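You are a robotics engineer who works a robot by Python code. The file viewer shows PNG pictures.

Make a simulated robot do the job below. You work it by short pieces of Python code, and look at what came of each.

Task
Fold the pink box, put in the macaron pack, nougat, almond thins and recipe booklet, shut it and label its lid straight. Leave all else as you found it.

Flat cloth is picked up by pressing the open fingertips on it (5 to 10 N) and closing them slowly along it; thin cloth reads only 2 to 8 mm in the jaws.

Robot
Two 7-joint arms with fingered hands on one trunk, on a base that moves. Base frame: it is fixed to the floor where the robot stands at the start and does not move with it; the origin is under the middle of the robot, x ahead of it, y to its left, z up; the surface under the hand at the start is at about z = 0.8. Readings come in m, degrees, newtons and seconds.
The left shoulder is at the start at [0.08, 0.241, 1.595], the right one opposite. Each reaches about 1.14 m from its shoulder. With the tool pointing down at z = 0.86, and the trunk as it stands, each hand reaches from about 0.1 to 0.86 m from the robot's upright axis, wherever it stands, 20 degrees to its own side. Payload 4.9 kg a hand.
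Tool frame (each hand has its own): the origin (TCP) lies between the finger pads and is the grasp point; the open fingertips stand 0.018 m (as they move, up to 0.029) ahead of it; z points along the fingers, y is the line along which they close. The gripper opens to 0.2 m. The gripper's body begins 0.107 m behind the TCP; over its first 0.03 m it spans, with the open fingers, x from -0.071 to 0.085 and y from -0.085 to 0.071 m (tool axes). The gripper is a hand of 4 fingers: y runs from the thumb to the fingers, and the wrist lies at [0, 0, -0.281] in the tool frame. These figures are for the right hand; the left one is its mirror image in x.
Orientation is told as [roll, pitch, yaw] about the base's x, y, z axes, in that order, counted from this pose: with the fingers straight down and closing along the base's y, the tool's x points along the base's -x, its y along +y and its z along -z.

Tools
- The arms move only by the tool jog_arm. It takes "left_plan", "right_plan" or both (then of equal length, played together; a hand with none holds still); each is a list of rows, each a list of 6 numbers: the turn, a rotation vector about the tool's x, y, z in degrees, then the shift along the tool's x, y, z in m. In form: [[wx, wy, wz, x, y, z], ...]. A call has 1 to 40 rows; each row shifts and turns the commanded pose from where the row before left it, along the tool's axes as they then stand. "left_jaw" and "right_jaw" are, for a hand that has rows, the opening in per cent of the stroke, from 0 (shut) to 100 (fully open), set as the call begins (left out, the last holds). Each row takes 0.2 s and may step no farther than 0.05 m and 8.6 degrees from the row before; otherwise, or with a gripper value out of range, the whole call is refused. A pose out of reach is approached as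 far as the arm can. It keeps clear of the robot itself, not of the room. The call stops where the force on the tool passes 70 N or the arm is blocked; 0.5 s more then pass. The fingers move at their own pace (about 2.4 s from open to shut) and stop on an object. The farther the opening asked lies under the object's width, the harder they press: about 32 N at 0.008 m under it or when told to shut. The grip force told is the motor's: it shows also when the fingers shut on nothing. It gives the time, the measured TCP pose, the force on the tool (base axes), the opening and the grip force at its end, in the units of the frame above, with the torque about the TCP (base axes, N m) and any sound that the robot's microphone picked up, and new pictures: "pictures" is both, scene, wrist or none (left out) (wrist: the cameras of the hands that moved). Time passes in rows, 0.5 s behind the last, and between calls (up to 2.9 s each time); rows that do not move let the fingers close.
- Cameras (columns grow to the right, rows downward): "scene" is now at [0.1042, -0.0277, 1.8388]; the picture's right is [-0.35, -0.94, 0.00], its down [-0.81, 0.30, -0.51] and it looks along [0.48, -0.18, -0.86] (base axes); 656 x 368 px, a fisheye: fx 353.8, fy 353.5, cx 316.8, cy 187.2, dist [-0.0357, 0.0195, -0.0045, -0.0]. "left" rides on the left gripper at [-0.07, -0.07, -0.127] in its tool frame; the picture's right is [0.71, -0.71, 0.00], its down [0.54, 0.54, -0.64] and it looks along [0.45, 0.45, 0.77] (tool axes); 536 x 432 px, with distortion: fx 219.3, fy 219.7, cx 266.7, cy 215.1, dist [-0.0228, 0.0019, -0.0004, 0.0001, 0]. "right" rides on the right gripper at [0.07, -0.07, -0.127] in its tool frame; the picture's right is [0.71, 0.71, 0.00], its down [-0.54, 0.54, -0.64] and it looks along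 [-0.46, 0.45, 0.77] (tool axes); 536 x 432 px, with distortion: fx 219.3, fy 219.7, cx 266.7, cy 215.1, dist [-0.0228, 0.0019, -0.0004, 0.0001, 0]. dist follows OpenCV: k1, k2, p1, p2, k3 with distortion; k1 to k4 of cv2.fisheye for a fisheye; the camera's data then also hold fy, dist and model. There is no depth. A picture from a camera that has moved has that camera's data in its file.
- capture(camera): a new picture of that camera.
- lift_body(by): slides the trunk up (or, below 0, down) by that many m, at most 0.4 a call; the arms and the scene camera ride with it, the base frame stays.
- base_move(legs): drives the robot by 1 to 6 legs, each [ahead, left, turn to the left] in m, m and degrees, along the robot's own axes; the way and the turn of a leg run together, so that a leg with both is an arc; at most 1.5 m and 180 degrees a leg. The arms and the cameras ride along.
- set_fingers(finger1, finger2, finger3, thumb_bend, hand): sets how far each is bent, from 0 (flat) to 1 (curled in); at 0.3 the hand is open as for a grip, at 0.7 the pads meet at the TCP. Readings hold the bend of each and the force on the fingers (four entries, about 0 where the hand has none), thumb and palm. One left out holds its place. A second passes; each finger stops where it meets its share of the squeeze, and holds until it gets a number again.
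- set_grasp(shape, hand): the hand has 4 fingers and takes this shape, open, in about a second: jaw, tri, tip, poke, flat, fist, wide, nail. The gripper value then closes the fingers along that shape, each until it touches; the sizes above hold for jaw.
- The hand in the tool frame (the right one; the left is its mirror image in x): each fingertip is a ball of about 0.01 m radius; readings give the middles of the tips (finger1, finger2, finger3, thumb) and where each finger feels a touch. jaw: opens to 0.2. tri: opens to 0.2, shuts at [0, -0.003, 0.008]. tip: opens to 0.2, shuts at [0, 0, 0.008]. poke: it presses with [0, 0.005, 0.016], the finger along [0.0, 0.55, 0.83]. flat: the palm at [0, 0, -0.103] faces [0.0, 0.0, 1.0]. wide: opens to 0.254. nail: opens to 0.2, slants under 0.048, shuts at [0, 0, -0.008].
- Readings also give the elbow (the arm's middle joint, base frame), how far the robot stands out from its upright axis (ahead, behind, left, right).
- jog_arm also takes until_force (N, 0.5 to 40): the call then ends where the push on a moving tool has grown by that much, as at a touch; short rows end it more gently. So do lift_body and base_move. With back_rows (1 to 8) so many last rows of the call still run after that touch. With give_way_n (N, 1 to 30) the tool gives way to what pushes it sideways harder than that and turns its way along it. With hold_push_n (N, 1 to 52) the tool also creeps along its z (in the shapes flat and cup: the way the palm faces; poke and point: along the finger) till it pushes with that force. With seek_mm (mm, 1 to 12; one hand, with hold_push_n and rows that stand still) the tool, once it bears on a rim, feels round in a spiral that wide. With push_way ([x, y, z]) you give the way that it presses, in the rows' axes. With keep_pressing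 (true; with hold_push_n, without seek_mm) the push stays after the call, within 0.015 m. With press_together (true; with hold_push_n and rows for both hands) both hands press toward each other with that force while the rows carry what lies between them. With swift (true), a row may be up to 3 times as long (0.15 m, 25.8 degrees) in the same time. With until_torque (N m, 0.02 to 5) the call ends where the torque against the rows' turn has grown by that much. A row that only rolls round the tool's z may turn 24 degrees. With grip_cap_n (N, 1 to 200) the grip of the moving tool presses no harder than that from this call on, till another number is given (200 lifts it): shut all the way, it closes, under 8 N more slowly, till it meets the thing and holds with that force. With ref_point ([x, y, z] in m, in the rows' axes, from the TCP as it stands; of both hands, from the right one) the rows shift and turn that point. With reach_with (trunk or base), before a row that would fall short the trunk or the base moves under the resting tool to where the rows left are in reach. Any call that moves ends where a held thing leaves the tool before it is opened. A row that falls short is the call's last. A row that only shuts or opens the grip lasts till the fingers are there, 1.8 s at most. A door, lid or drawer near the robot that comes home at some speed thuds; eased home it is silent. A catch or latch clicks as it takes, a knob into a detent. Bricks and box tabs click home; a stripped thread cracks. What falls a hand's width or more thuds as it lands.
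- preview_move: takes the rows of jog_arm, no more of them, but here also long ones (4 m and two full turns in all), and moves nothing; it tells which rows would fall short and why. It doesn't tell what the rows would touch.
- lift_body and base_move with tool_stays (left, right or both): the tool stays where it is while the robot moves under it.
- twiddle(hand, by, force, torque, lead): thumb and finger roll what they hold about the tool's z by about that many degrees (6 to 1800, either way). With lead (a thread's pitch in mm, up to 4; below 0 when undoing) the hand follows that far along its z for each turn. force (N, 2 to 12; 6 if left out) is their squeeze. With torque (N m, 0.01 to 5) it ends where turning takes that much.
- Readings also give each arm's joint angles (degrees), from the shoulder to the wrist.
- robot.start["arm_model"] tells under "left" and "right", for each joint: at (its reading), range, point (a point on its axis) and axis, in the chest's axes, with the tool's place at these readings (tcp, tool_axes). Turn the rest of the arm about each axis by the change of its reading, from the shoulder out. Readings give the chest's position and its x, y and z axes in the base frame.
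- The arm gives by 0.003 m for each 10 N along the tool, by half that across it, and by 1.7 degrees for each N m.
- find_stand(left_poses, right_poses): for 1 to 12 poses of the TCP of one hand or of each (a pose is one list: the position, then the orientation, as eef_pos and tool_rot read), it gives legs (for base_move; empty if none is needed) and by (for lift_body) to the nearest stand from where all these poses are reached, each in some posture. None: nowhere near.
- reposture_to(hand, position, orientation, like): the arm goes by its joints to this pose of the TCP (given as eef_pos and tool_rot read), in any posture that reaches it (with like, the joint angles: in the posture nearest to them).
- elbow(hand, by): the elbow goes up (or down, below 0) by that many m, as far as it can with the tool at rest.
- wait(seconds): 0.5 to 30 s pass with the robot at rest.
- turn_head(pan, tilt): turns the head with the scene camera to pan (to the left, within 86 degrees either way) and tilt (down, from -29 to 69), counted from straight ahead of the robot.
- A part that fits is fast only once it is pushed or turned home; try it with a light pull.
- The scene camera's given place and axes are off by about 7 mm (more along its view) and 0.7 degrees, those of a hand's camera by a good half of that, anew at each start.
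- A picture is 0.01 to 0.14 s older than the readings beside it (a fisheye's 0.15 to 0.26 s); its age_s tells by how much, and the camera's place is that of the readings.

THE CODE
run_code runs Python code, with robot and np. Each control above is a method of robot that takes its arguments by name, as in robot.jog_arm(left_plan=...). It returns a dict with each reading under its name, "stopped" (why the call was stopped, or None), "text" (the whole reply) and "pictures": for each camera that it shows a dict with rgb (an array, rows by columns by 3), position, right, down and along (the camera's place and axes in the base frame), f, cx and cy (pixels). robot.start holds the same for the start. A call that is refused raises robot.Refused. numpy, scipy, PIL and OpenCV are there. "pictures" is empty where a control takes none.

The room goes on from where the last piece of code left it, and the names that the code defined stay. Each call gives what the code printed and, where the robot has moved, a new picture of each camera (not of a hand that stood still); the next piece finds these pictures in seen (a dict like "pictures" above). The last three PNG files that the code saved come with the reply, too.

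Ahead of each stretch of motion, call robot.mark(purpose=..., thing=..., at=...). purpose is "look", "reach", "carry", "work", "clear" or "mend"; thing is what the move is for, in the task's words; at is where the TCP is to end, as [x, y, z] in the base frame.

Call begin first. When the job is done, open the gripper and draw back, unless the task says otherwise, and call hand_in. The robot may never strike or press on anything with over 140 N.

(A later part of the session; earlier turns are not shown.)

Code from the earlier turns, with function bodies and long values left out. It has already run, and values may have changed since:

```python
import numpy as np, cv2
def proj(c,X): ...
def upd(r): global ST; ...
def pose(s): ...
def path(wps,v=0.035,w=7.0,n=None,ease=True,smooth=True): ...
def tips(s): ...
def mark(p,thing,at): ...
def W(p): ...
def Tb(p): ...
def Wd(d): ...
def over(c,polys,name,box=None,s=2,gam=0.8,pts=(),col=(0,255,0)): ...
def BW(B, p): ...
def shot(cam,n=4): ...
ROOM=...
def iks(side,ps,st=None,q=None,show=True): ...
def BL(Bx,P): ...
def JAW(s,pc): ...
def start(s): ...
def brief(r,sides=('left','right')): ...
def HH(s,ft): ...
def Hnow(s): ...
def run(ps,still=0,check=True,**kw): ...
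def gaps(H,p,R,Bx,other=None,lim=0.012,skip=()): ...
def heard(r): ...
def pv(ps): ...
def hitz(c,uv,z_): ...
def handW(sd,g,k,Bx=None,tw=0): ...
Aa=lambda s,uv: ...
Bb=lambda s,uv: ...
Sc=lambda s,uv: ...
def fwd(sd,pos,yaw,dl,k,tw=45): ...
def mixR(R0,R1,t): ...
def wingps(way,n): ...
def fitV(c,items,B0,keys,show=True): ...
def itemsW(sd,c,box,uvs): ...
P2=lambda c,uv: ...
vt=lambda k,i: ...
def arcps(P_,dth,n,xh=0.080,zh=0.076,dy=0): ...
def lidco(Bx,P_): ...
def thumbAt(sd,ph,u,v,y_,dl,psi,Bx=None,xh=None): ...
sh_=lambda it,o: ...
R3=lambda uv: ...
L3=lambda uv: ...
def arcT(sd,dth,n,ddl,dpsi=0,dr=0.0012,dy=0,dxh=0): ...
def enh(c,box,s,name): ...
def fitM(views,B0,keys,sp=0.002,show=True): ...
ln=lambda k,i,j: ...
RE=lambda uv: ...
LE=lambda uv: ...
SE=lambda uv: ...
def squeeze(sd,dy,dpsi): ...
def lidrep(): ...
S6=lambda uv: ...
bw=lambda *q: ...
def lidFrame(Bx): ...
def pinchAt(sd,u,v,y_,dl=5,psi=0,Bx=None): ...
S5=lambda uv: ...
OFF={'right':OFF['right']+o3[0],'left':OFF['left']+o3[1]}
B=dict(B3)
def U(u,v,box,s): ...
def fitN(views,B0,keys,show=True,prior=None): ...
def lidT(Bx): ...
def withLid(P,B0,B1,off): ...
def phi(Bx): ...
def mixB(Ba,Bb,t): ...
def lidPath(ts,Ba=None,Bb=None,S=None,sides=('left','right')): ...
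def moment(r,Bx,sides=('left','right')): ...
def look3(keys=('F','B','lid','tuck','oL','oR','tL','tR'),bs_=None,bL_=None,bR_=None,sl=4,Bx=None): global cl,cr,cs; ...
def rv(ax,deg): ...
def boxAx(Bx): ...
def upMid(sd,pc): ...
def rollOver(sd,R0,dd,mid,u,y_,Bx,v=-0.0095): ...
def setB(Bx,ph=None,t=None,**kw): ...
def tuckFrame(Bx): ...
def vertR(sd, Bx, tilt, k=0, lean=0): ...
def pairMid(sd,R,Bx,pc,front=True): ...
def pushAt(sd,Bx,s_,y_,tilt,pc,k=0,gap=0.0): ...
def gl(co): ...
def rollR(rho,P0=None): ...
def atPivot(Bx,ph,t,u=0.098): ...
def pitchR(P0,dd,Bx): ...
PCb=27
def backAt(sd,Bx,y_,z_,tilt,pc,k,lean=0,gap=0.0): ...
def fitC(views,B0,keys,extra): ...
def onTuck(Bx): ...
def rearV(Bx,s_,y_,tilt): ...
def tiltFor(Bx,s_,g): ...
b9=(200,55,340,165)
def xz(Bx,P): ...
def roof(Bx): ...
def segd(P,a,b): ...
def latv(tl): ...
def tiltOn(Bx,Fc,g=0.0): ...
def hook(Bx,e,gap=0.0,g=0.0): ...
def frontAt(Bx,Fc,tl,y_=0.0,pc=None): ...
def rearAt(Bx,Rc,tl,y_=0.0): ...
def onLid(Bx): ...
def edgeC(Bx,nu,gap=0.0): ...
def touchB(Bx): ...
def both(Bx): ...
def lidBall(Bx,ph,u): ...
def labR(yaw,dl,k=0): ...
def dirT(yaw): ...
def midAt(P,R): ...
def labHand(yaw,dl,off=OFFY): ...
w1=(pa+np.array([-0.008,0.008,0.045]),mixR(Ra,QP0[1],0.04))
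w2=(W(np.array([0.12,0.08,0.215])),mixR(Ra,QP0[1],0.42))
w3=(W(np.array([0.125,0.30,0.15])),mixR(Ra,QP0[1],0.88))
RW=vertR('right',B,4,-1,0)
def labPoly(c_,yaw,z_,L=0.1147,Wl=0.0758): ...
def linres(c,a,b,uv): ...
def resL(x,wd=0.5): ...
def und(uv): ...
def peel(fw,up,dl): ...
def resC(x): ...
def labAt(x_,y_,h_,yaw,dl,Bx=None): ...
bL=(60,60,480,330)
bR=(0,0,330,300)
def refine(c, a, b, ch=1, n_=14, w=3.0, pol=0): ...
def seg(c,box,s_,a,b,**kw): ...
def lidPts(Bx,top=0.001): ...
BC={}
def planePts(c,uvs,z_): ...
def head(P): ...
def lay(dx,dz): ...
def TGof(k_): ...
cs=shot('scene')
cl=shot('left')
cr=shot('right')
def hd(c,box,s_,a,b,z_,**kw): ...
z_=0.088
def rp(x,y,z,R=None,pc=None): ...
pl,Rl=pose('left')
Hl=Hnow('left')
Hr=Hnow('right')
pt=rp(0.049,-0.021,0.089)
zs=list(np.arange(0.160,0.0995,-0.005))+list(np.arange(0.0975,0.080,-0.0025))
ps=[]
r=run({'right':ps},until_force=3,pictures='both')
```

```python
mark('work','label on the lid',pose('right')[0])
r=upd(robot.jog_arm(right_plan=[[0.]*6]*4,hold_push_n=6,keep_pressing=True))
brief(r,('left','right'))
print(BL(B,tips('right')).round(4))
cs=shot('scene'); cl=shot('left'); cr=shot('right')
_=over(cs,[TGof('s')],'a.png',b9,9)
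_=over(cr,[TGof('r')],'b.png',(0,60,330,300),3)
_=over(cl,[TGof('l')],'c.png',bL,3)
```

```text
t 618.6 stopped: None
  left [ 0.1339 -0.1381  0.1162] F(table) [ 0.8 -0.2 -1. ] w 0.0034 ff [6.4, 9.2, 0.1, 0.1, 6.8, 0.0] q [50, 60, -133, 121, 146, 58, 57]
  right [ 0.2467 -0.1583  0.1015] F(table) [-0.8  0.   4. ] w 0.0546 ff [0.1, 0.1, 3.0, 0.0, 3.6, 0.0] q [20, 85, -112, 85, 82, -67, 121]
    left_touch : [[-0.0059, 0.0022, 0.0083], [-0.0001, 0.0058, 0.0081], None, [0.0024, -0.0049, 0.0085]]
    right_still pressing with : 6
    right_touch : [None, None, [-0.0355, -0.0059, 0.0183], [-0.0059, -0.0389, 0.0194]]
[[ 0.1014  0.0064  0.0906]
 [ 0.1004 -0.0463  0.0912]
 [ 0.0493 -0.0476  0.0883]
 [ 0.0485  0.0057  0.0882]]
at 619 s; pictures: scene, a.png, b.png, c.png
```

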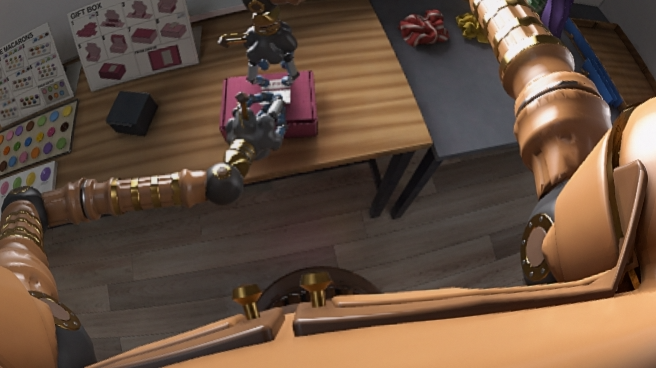

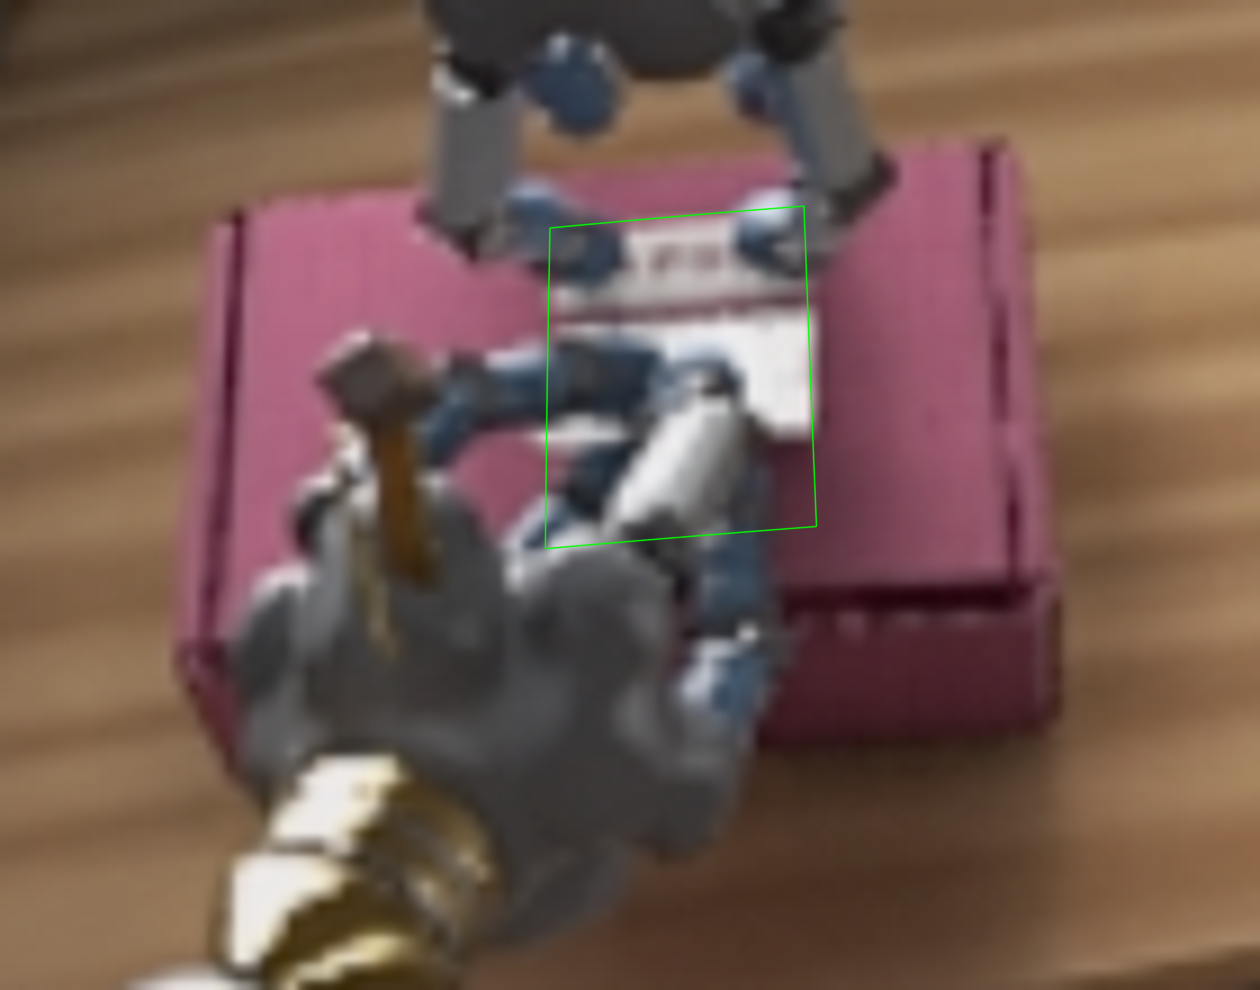

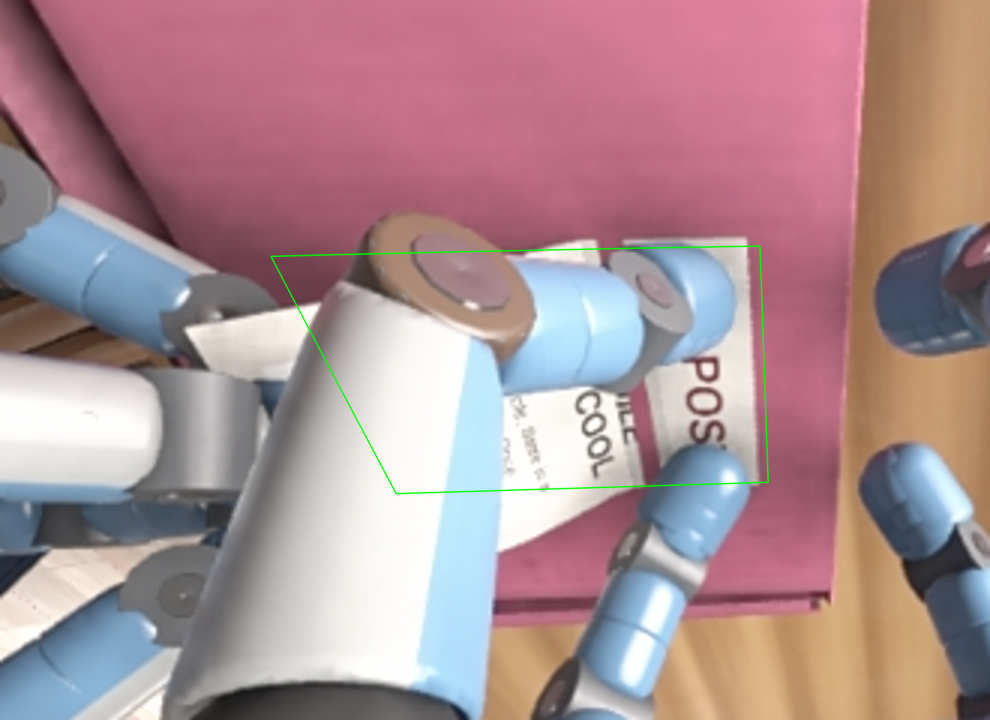

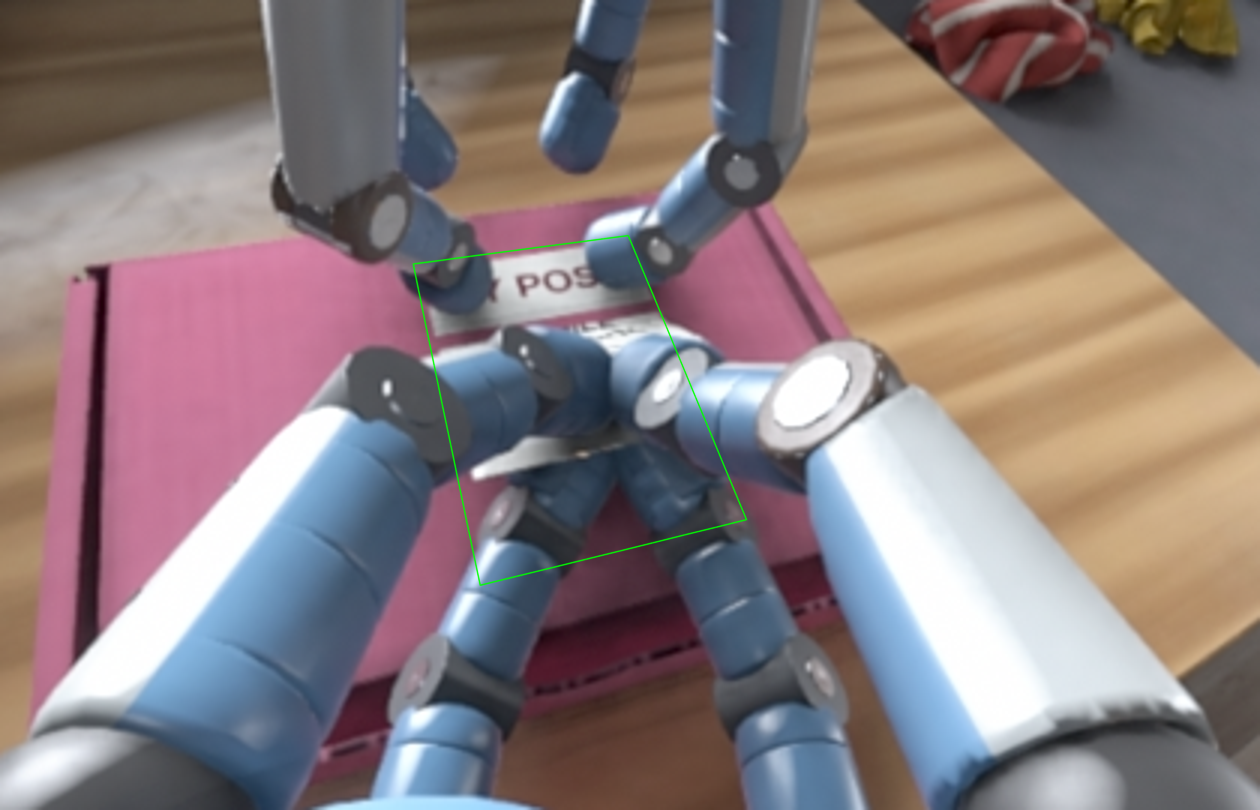

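```python
_=over(cr,[],'b.png',(150,120,270,260),8)
_=over(cl,[],'c.png',(185,125,305,195),10)
zz=0.074
for nm,uv in dict(farL=(748,238),farR=(757,482),s1L=(622,241),s1R=(660,470),s2L=(597,241),s2R=(645,484)).items():
    P=hitz(cr,U(*uv,(0,60,330,300),3),zz); print(nm,P.round(4),BL(BC['r'][0],W(P)[None]-BC['r'][1]).round(4))
print(r['text'][:600])
```

```text
farL [ 0.2406 -0.1181  0.074 ] [[0.0583 0.0168 0.0722]]
farR [ 0.2282 -0.1974  0.074 ] [[ 0.0575 -0.0635  0.0722]]
s1L [ 0.2103 -0.1138  0.074 ] [[0.0277 0.0167 0.0722]]
s1R [ 0.1992 -0.1865  0.074 ] [[ 0.0272 -0.0569  0.0722]]
s2L [ 0.2044 -0.1128  0.074 ] [[0.0217 0.0168 0.0722]]
s2R [ 0.1929 -0.1913  0.074 ] [[ 0.0217 -0.0625  0.0722]]
t: 618.6
left_eef_pos: [0.5178, -0.1626, 0.9162]
left_tool_rot: [-64.9, -35.3, 34.9]
left_force: [0.5, 0.3, -0.7]
left_mean force: [0.73, -0.31, -0.95]
left_torque: [0.03, -0.01, 0.01]
left_grip_width: 0.0034
left_finger_force: 6.6
left_shape: jaw
left_bend: [0.69, 0.69, 0.7, 0.69]
left_finger forces: [6.4, 9.2, 0.1, 0.1, 6.8, 0.0]
left_fingertips: [[-0.0108, 0.0014, 0.008], [-0.0007, 0.0111, 0.0081], [0.0115, 0.0, 0.0076], [-0.0002, -0.0116, 0.0087]]
left_touch: [[-0.0059, 0.0022, 0.0083], [-0.0001, 0.0058, 0.0081], -, [0.0024, -0.0049, 0.0085]]
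left_joint angles: [50.4, 60.4, -133.1, 120.9,
at 619 s; pictures: b.png, c.png
```

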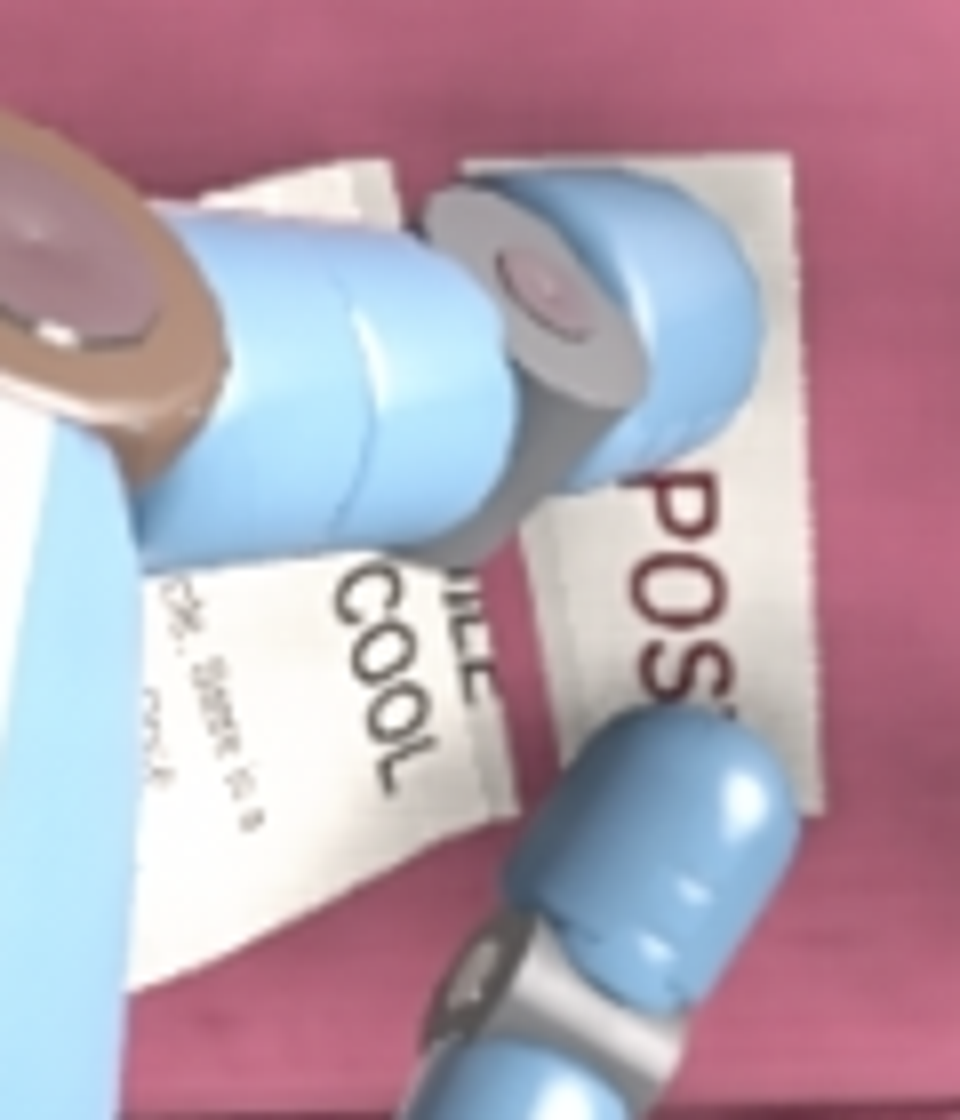

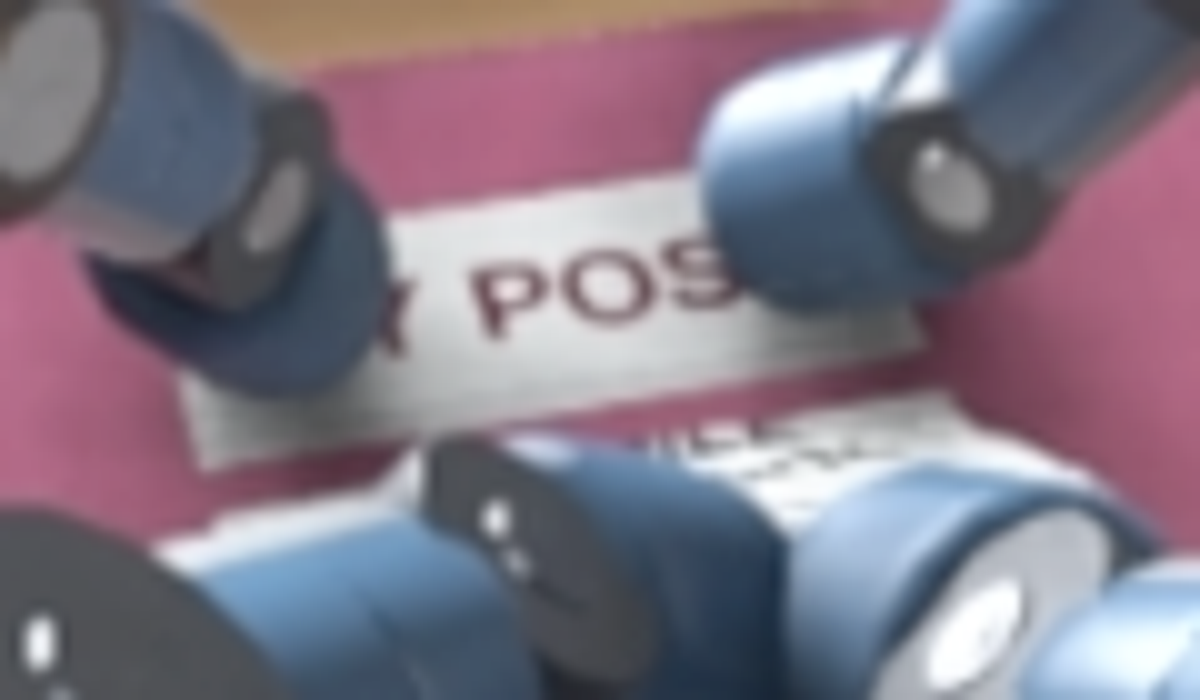

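```python
pl,Rl=start('left'); o,A=boxAx(B)
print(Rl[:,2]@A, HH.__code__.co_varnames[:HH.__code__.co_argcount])
pr_,Rr_=pose('right'); Hr=Hnow('right')
for pc in (0,8,10,12):
    H=HH('left',pc)
    print(pc,[gaps(H,pl-Rl[:,2]*d,Rl,B,(Hr,pr_,Rr_),0.012) for d in (0,0.015,0.03,0.05)])
w1=(pl-Rl[:,2]*0.045,Rl)
w2=(w1[0]+A@np.array([-0.015,0.06,0.05]),rv([0,0,1],-8)@Rl)
w3=(w1[0]+A@np.array([0.0,0.24,0.13]),rv([0,0,1],-20)@Rl)
ps=path([(pl,Rl),w1,w2,w3],0.03,5)
print(len(ps),pv({'left':ps}))
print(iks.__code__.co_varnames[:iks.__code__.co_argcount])
print([Tb(w[0]).round(3) for w in (w1,w2,w3)])
print([gaps(HH('left',30),p_,R_,B,(Hr,pr_,Rr_),0.02) for p_,R_ in ps[3:]])
```

```text
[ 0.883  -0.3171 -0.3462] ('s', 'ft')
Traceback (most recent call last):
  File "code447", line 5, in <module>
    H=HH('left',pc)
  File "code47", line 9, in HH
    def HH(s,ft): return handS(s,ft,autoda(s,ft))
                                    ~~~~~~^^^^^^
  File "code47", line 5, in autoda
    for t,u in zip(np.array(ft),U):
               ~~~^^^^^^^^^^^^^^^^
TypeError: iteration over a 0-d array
at 619 s; pictures: none, as the robot has not moved
```

```python
for pc in (0,8,10,12):
    H=HH('left',JAW('left',pc))
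    print(pc,[gaps(H,pl-Rl[:,2]*d,Rl,B,(Hr,pr_,Rr_),0.012) for d in (0,0.015,0.03,0.05)])
w1=(pl-Rl[:,2]*0.045,Rl)
w2=(w1[0]+A@np.array([-0.015,0.06,0.05]),rv([0,0,1],-8)@Rl)
w3=(w1[0]+A@np.array([0.0,0.24,0.13]),rv([0,0,1],-20)@Rl)
ps=path([(pl,Rl),w1,w2,w3],0.03,5)
print(len(ps),pv({'left':ps}))
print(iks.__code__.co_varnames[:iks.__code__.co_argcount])
print([Tb(w[0]).round(3) for w in (w1,w2,w3)])
print([gaps(HH('left',JAW('left',30)),p_,R_,B,(Hr,pr_,Rr_),0.02) for p_,R_ in ps[3:]])
print(ROOM)
```

```text
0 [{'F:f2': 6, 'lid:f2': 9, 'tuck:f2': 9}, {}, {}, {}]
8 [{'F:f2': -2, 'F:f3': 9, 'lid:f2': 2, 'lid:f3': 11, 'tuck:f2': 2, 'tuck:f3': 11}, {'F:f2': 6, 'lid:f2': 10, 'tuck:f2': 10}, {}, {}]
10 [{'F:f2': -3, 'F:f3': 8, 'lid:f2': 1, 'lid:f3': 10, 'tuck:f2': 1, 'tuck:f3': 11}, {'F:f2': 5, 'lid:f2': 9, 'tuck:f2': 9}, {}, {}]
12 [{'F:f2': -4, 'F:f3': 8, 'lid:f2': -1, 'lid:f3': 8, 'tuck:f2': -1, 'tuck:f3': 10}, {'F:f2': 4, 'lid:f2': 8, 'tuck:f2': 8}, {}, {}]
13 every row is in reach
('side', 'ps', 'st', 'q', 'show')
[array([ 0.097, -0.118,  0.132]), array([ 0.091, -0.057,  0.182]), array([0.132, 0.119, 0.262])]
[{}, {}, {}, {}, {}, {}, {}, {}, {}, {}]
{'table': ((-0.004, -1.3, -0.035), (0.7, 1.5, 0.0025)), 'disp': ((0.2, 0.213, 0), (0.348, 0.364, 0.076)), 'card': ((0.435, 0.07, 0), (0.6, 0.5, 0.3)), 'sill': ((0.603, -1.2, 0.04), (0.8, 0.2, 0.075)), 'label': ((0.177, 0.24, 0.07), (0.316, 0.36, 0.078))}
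at 619 s; pictures: scene
```

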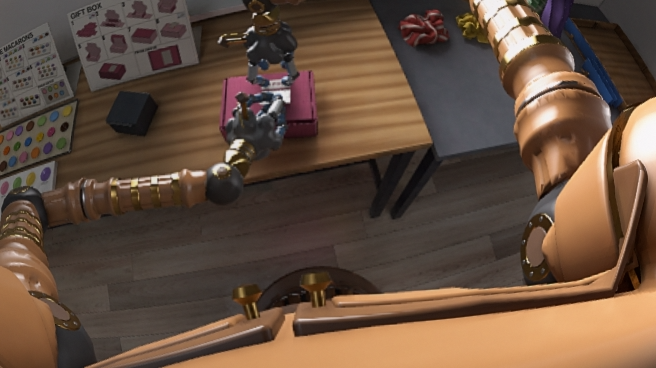

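```python
up=np.array([0,0,1.])
ps=[(pl+up*0.0015,Rl),(pl+up*0.0035,Rl),(pl+up*0.004-Rl[:,2]*0.002,Rl)]+[(pl+up*0.004-Rl[:,2]*d,Rl) for d in np.arange(0.007,0.0425,0.005)]
mark('clear','label',ps[-1][0])
r=run({'left':ps},left_jaw=8,until_force=4)
brief(r,('right',))
cs=shot('scene'); cl=shot('left'); cr=shot('right')
_=over(cs,[TGof('s')],'a.png',b9,9)
_=over(cr,[TGof('r')],'b.png',(0,60,330,300),3)
_=over(cl,[TGof('l')],'c.png',bL,3)
```

```text
err left [ 0.8 -1.4 -1. ] 0.1
t 621.9 stopped: None
  left [ 0.0999 -0.1209  0.1337] F(table) [-0.4 -0.6  0. ] w 0.0156 ff [0.1, 0.0, 0.0, 0.0, 0.0, 0.0] q [55, 62, -137, 127, 144, 60, 56]
    right_still pressing with : 6
    right_touch : [None, None, None, [-0.0046, -0.0376, 0.02]]
t 621.9 stopped: None
  right [ 0.2477 -0.1579  0.1007] F(table) [-1.6 -0.3  6.7] w 0.0539 ff [0.1, 0.0, 0.0, 0.1, 6.8, 0.0] q [20, 85, -112, 85, 82, -67, 121]
    right_still pressing with : 6
    right_touch : [None, None, None, [-0.0046, -0.0376, 0.02]]
at 622 s; pictures: scene, left, a.png, b.png, c.png
```

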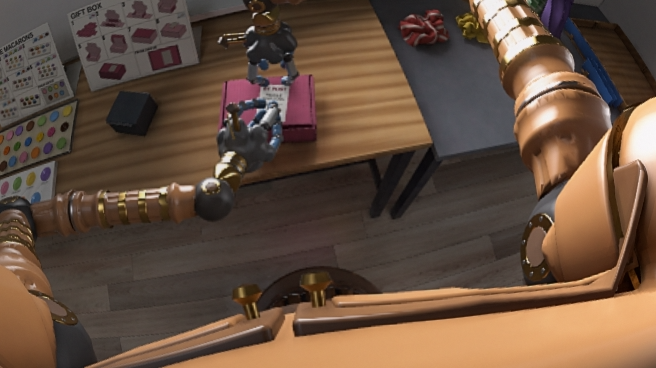

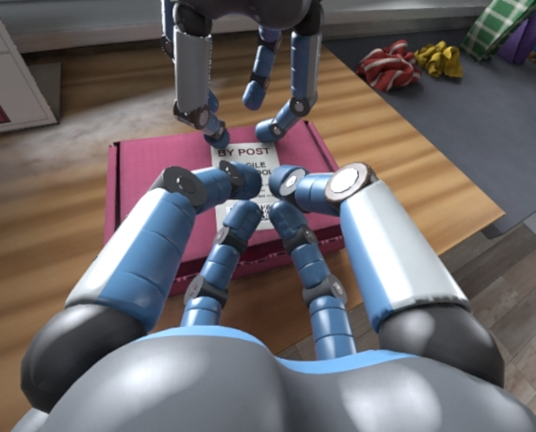

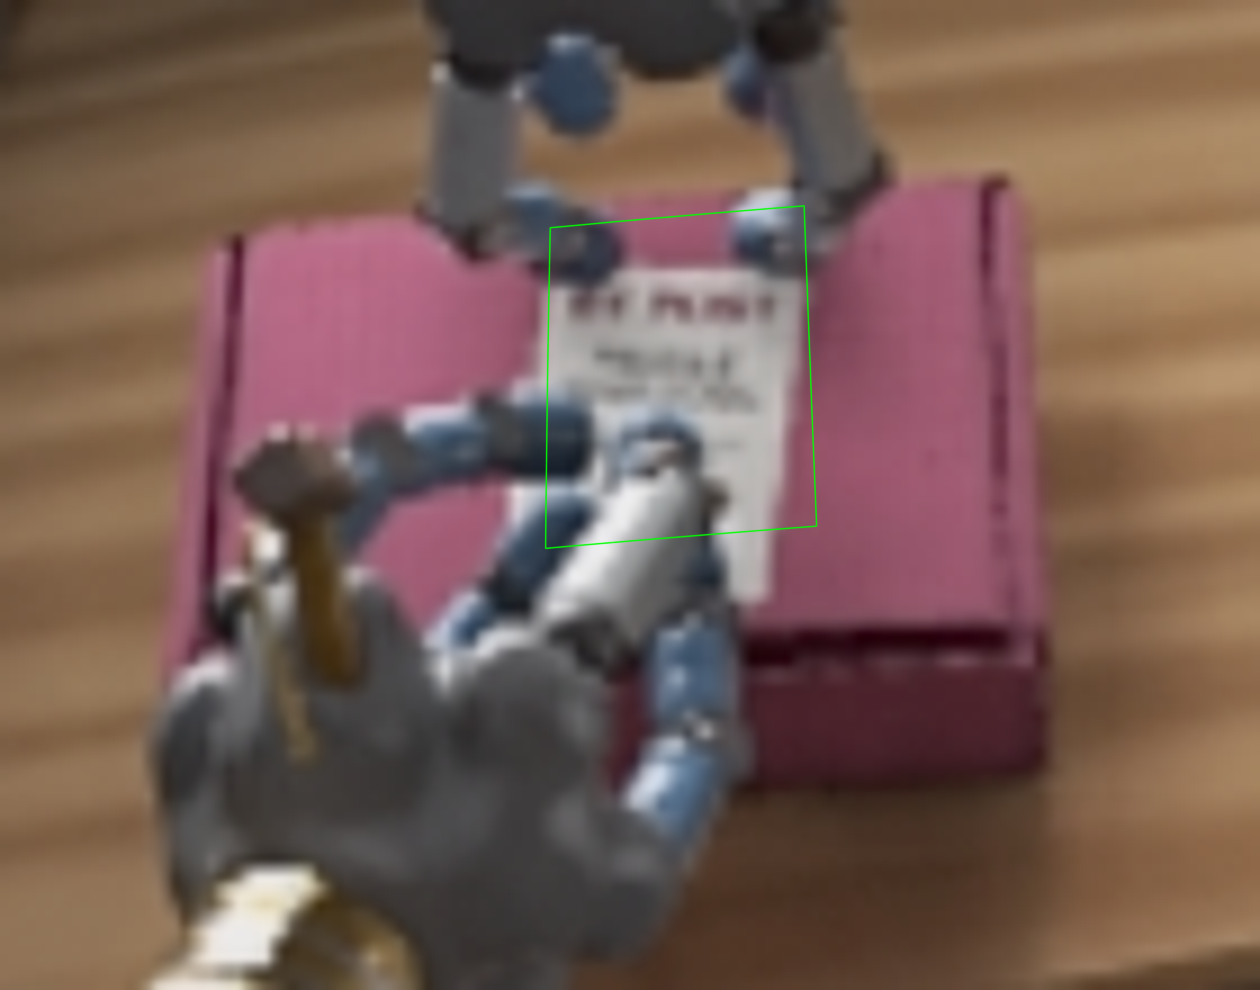

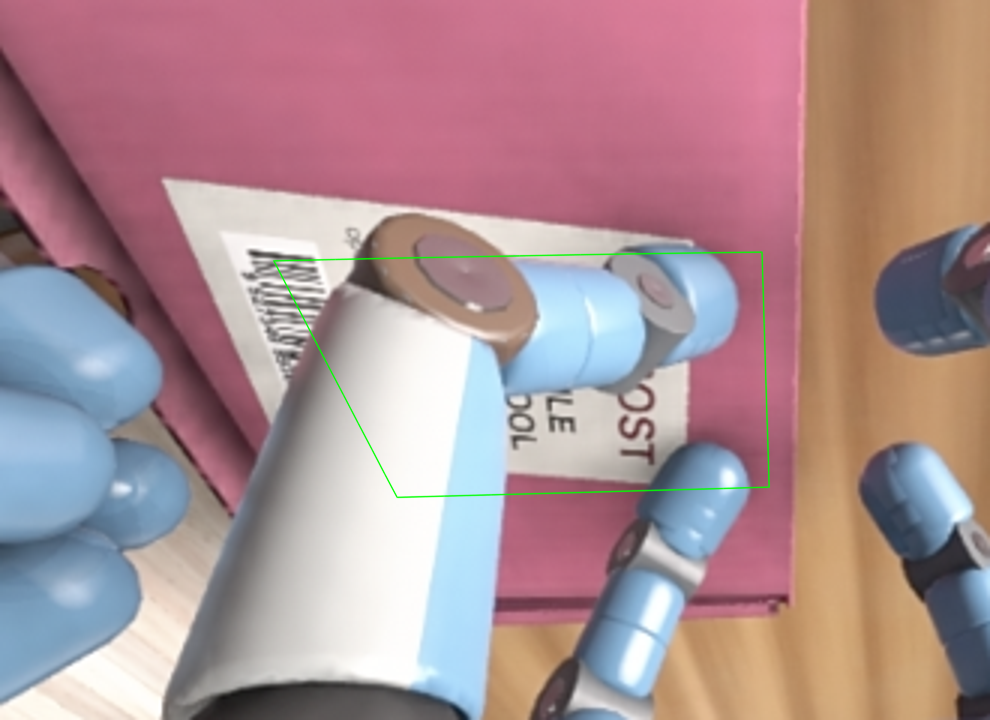

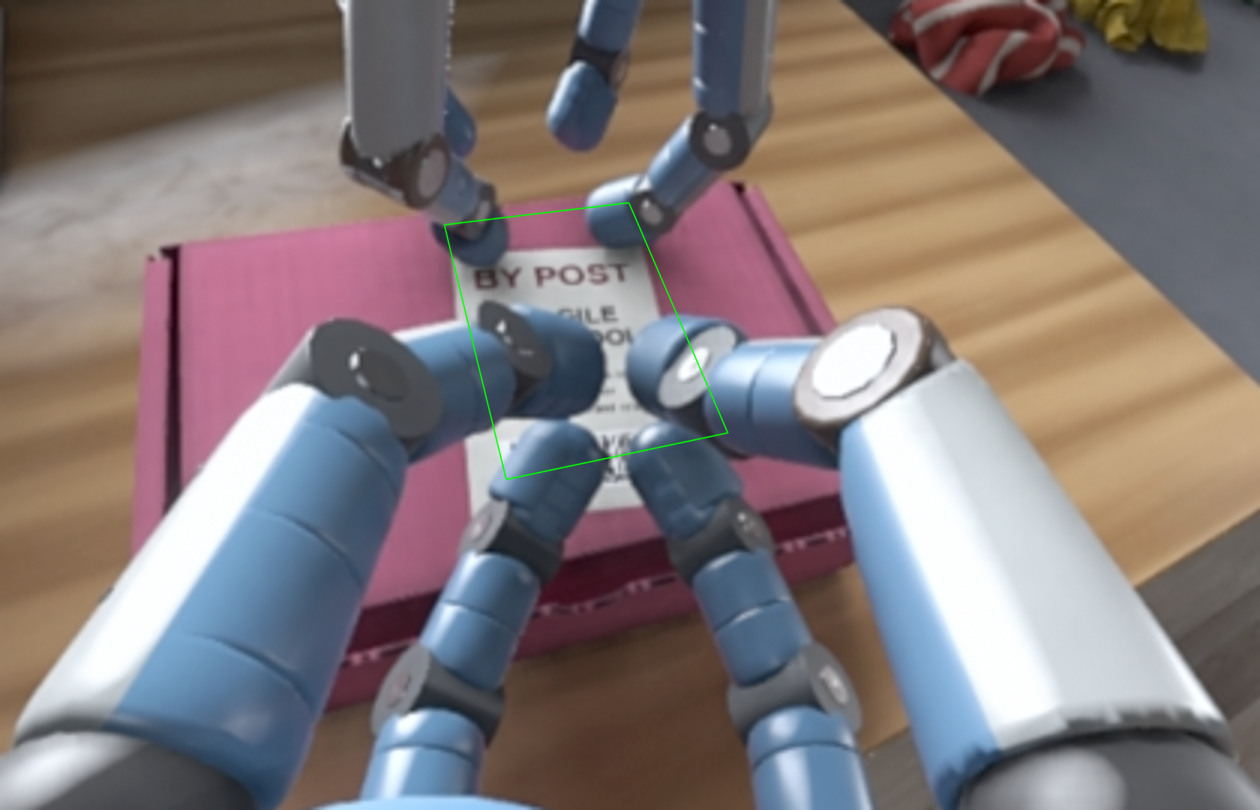

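```python
bR2=(0,60,330,300)
for z_ in (0.074,):
    print(' R lid far',hd(cr,bR2,3,(805,20),(790,590),z_,ch=2))
    print(' R label far',hd(cr,bR2,3,(689,370),(688,440),z_,ch=1))
    print(' R label left a',hd(cr,bR2,3,(175,180),(380,203),z_,ch=1))
    print(' R label left b',hd(cr,bR2,3,(470,214),(680,240),z_,ch=1))
    print(' R label right',hd(cr,bR2,3,(515,474),(640,483),z_,ch=1))
    print(' R label near',hd(cr,bR2,3,(168,190),(265,410),z_,ch=1))
    for nm,uv in dict(farL=(693,241),nearL=(163,178),hingeR=(790,600)).items():
        P=hitz(cr,U(*uv,bR2,3),z_); print(nm,P.round(4))
z_=0.084
print(' L lid far',hd(cl,bL,3,(190,243),(410,218),z_,ch=2))
print(' L label far',hd(cl,bL,3,(515,251),(590,247),z_,ch=1))
print(' L label left',hd(cl,bL,3,(453,275),(458,315),z_,ch=1))
print(' L label right',hd(cl,bL,3,(643,252),(660,310),z_,ch=1))
z_=0.088
print(' S lid front',hd(cs,b9,9,(760,632),(995,623),z_,ch=0))
print(' S label right',hd(cs,b9,9,(803,285),(768,590),z_,ch=1))
print(' S label far',hd(cs,b9,9,(630,268),(750,268),z_,ch=1))
print(BL(B,tips('right')).round(4)); print(r['text'])
```

```text
R lid far ((np.float64(-9.09), 0.28), array([ 0.2487, -0.1462,  0.074 ]))
 R label far ((np.float64(-15.76), 0.1), array([ 0.2137, -0.1623,  0.074 ]))
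 R label left a ((np.float64(-16.73), 0.08), array([ 0.1376, -0.0884,  0.074 ]))
 R label left b ((np.float64(-16.55), 0.08), array([ 0.2005, -0.1071,  0.074 ]))
 R label right ((np.float64(-16.91), 0.15), array([ 0.1734, -0.1829,  0.074 ]))
 R label near ((np.float64(-16.25), 0.04), array([ 0.1055, -0.1113,  0.074 ]))
farL [ 0.227  -0.1152  0.074 ]
nearL [ 0.1147 -0.0815  0.074 ]
hingeR [ 0.2299 -0.2572  0.074 ]
 L lid far ((np.float64(-8.5), 0.73), array([ 0.2581, -0.0666,  0.084 ]))
 L label far ((np.float64(-15.82), 0.14), array([ 0.2154, -0.1531,  0.084 ]))
 L label left ((np.float64(-15.64), 0.09), array([ 0.2057, -0.1096,  0.084 ]))
 L label right ((np.float64(-16.11), 0.06), array([ 0.1867, -0.1821,  0.084 ]))
 S lid front ((np.float64(-13.24), 0.56), array([ 0.0721, -0.188 ,  0.088 ]))
 S label right ((np.float64(-16.0), 0.54), array([ 0.141 , -0.1744,  0.088 ]))
 S label far ((np.float64(-15.17), 1.01), array([ 0.2067, -0.1575,  0.088 ]))
[[ 0.1023  0.0071  0.0899]
 [ 0.1014 -0.0457  0.0904]
 [ 0.0503 -0.0471  0.0874]
 [ 0.0507  0.0056  0.087 ]]
t: 621.9
left_eef_pos: [0.4881, -0.1388, 0.9337]
left_tool_rot: [-65.0, -35.3, 34.9]
left_force: [-0.5, -0.5, 0.0]
left_torque: [-0.04, 0.0, -0.01]
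left_grip_width: 0.0156
left_finger_force: 0.0
left_shape: jaw
left_bend: [0.67, 0.67, 0.66, 0.67]
left_finger forces: [0.1, 0.0, 0.0, 0.0, 0.0, 0.0]
left_fingertips: [[-0.0169, -0.0001, 0.0079], [-0.0003, 0.018, 0.008], [0.0184, -0.0002, 0.0086], [0.0004, -0.0175, 0.0072]]
left_joint angles: [54.7, 61.7, -136.8, 127.0, 144.0, 60.5, 56.0]
left_elbow: [0.346, 0.4237, 1.157]
right_eef_pos: [0.6252, -0.2052, 0.9007]
right_tool_rot: [2.5, 2.8, -154.4]
right_force: [-1.6, 0.0, 6.7]
right_still pressing with: 6
right_torque: [0.24, 0.18, 0.05]
right_grip_width: 0.0539
right_finger_force: 0.0
right_shape: jaw
right_bend: [0.59, 0.6, 0.59, 0.59]
right_finger forces: [0.1, 0.0, 0.0, 0.1, 6.8, 0.0]
right_fingertips: [[0.0377, 0.0, 0.0087], [-0.0007, 0.0362, 0.0079], [-0.0374, 0.0005, 0.0075], [0.0006, -0.036, 0.0082]]
right_touch: [-, -, -, [-0.0046, -0.0376, 0.02]]
right_joint angles: [19.9, 84.8, -111.5, 84.7, 82.5, -66.9, 120.6]
right_elbow: [0.3476, -0.4881, 1.3402]
left joints allow a turn about the tool's z of: [250.0, -170.0]
trunk travel left (down, up): [-0.414, 0.426]
robot x, y, heading: [-0.0794, -0.0327, -11.9]
stands out: [0.798, 0.3, 0.615, 0.442]
chest position: [-0.0717, -0.0338, 1.3953]
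chest axes: [[0.9785, -0.2063, -0.004], [0.2063, 0.9785, -0.0007], [0.004, -0.0002, 1.0]]
head pan, tilt: [-11.9, 68.8]
at 622 s; pictures: none, as the robot has not moved
```

```python
pR,RR=pose('right'); tp=np.array([-0.0046,-0.0376,0.02])
print('touch',Tb(pR+RR@tp).round(4),'tips',np.array([Tb(t) for t in tips('right')]).round(4))
# label and lid corners from the right camera, on planes of several heights
for z_ in (0.072,0.075,0.078):
    a=hitz(cr,U(693,241,bR2,3),z_); b=hitz(cr,U(163,178,bR2,3),z_)
    l1=planePts(cr,seg(cr,bR2,3,(470,214),(680,240),ch=1),z_); l2=planePts(cr,seg(cr,bR2,3,(515,474),(640,483),ch=1),z_)
    n_=np.array([np.sin(np.radians(16.6)),np.cos(np.radians(16.6)),0])
    print(z_,a.round(4),b.round(4),'len',np.linalg.norm(a-b).round(4),'wid',((l1.mean(0)-l2.mean(0))@n_).round(4))
print(proj(cr,(pR+RR@tp)[None]))
_=over(cr,[],'b.png',(0,0,536,432),2,pts=[pR+RR@tp])
_=over(cl,[],'c.png',(170,110,320,250),8,pts=[pR+RR@tp])
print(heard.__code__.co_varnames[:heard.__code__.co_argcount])
```

```text
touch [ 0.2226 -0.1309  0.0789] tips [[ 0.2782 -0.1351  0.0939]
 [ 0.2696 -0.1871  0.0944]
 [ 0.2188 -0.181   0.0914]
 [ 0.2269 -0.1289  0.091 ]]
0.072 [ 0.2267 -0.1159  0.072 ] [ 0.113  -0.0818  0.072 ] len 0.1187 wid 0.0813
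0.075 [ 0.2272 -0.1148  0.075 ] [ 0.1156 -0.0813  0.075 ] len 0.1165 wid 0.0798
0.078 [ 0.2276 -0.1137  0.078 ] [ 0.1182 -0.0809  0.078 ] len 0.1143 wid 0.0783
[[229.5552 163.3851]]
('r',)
at 622 s; pictures: b.png, c.png
```

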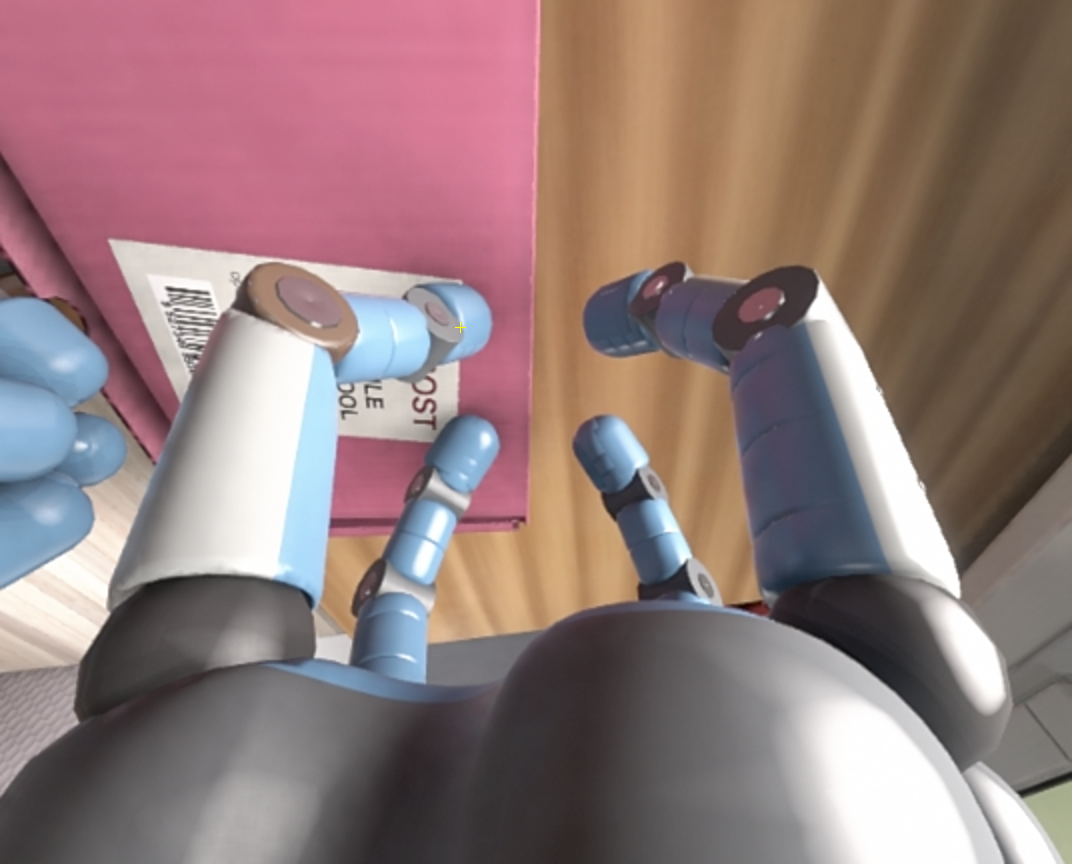

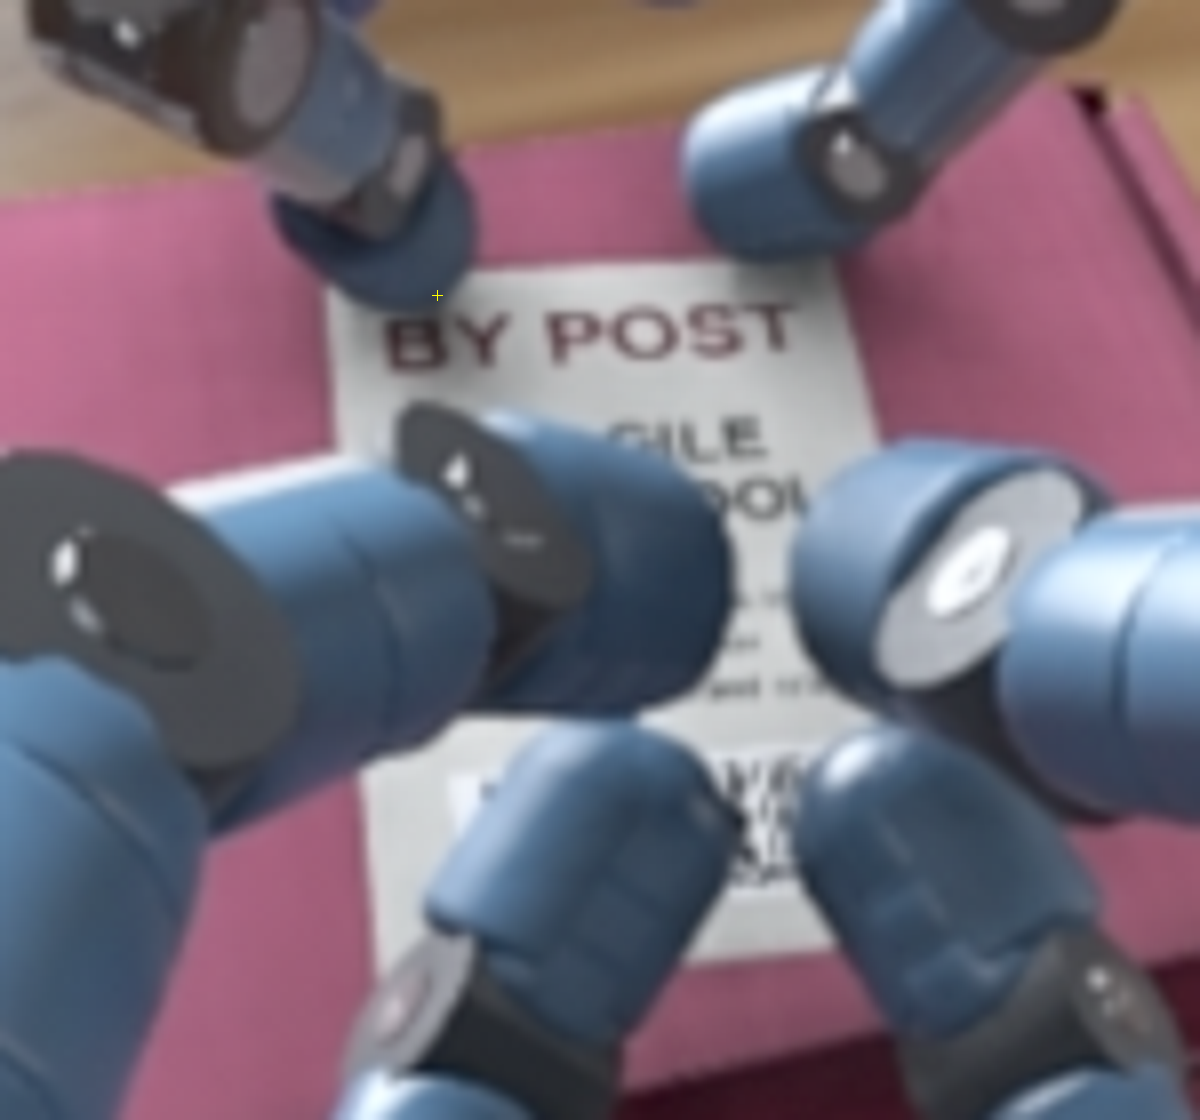

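```python
B=dict(B); B['x']-=0.0118; B['y']+=0.002; B['yaw']=-9.3
o,A=boxAx(B)
pR,RR=pose('right')
d=RR.T@(A[:,1]*0.002)
mark('mend','label',pR+A[:,1]*0.010)
r=upd(robot.jog_arm(right_plan=[[0.]*6]*3+[[0,0,0,*d]]*5+[[0.]*6]*2,hold_push_n=1.5,keep_pressing=True))
brief(r,('right',)); print(r.get('right_mean force'), Wd(np.array([1.,0,0])))
cr0=cr; cl0=cl
cs=shot('scene'); cl=shot('left'); cr=shot('right')
_=over(cs,[],'a.png',b9,9)
_=over(cr,[],'b.png',bR2,3)
_=over(cl,[],'c.png',bL,3)
```

```text
t 624.1 stopped: None
  right [ 0.2483 -0.1478  0.1034] F(table) [-0.2 -0.1  1.8] w 0.0545 ff [0.0, 0.0, 0.0, 0.0, 1.6, 0.0] q [19, 85, -111, 84, 82, -67, 121]
    right_still pressing with : 1.5
    right_touch : [None, None, None, [-0.0057, -0.0388, 0.0194]]
[-0.22, -0.07, 1.77] [ 0.9789 -0.2045  0.    ]
at 624 s; pictures: scene, right, a.png, b.png, c.png
```

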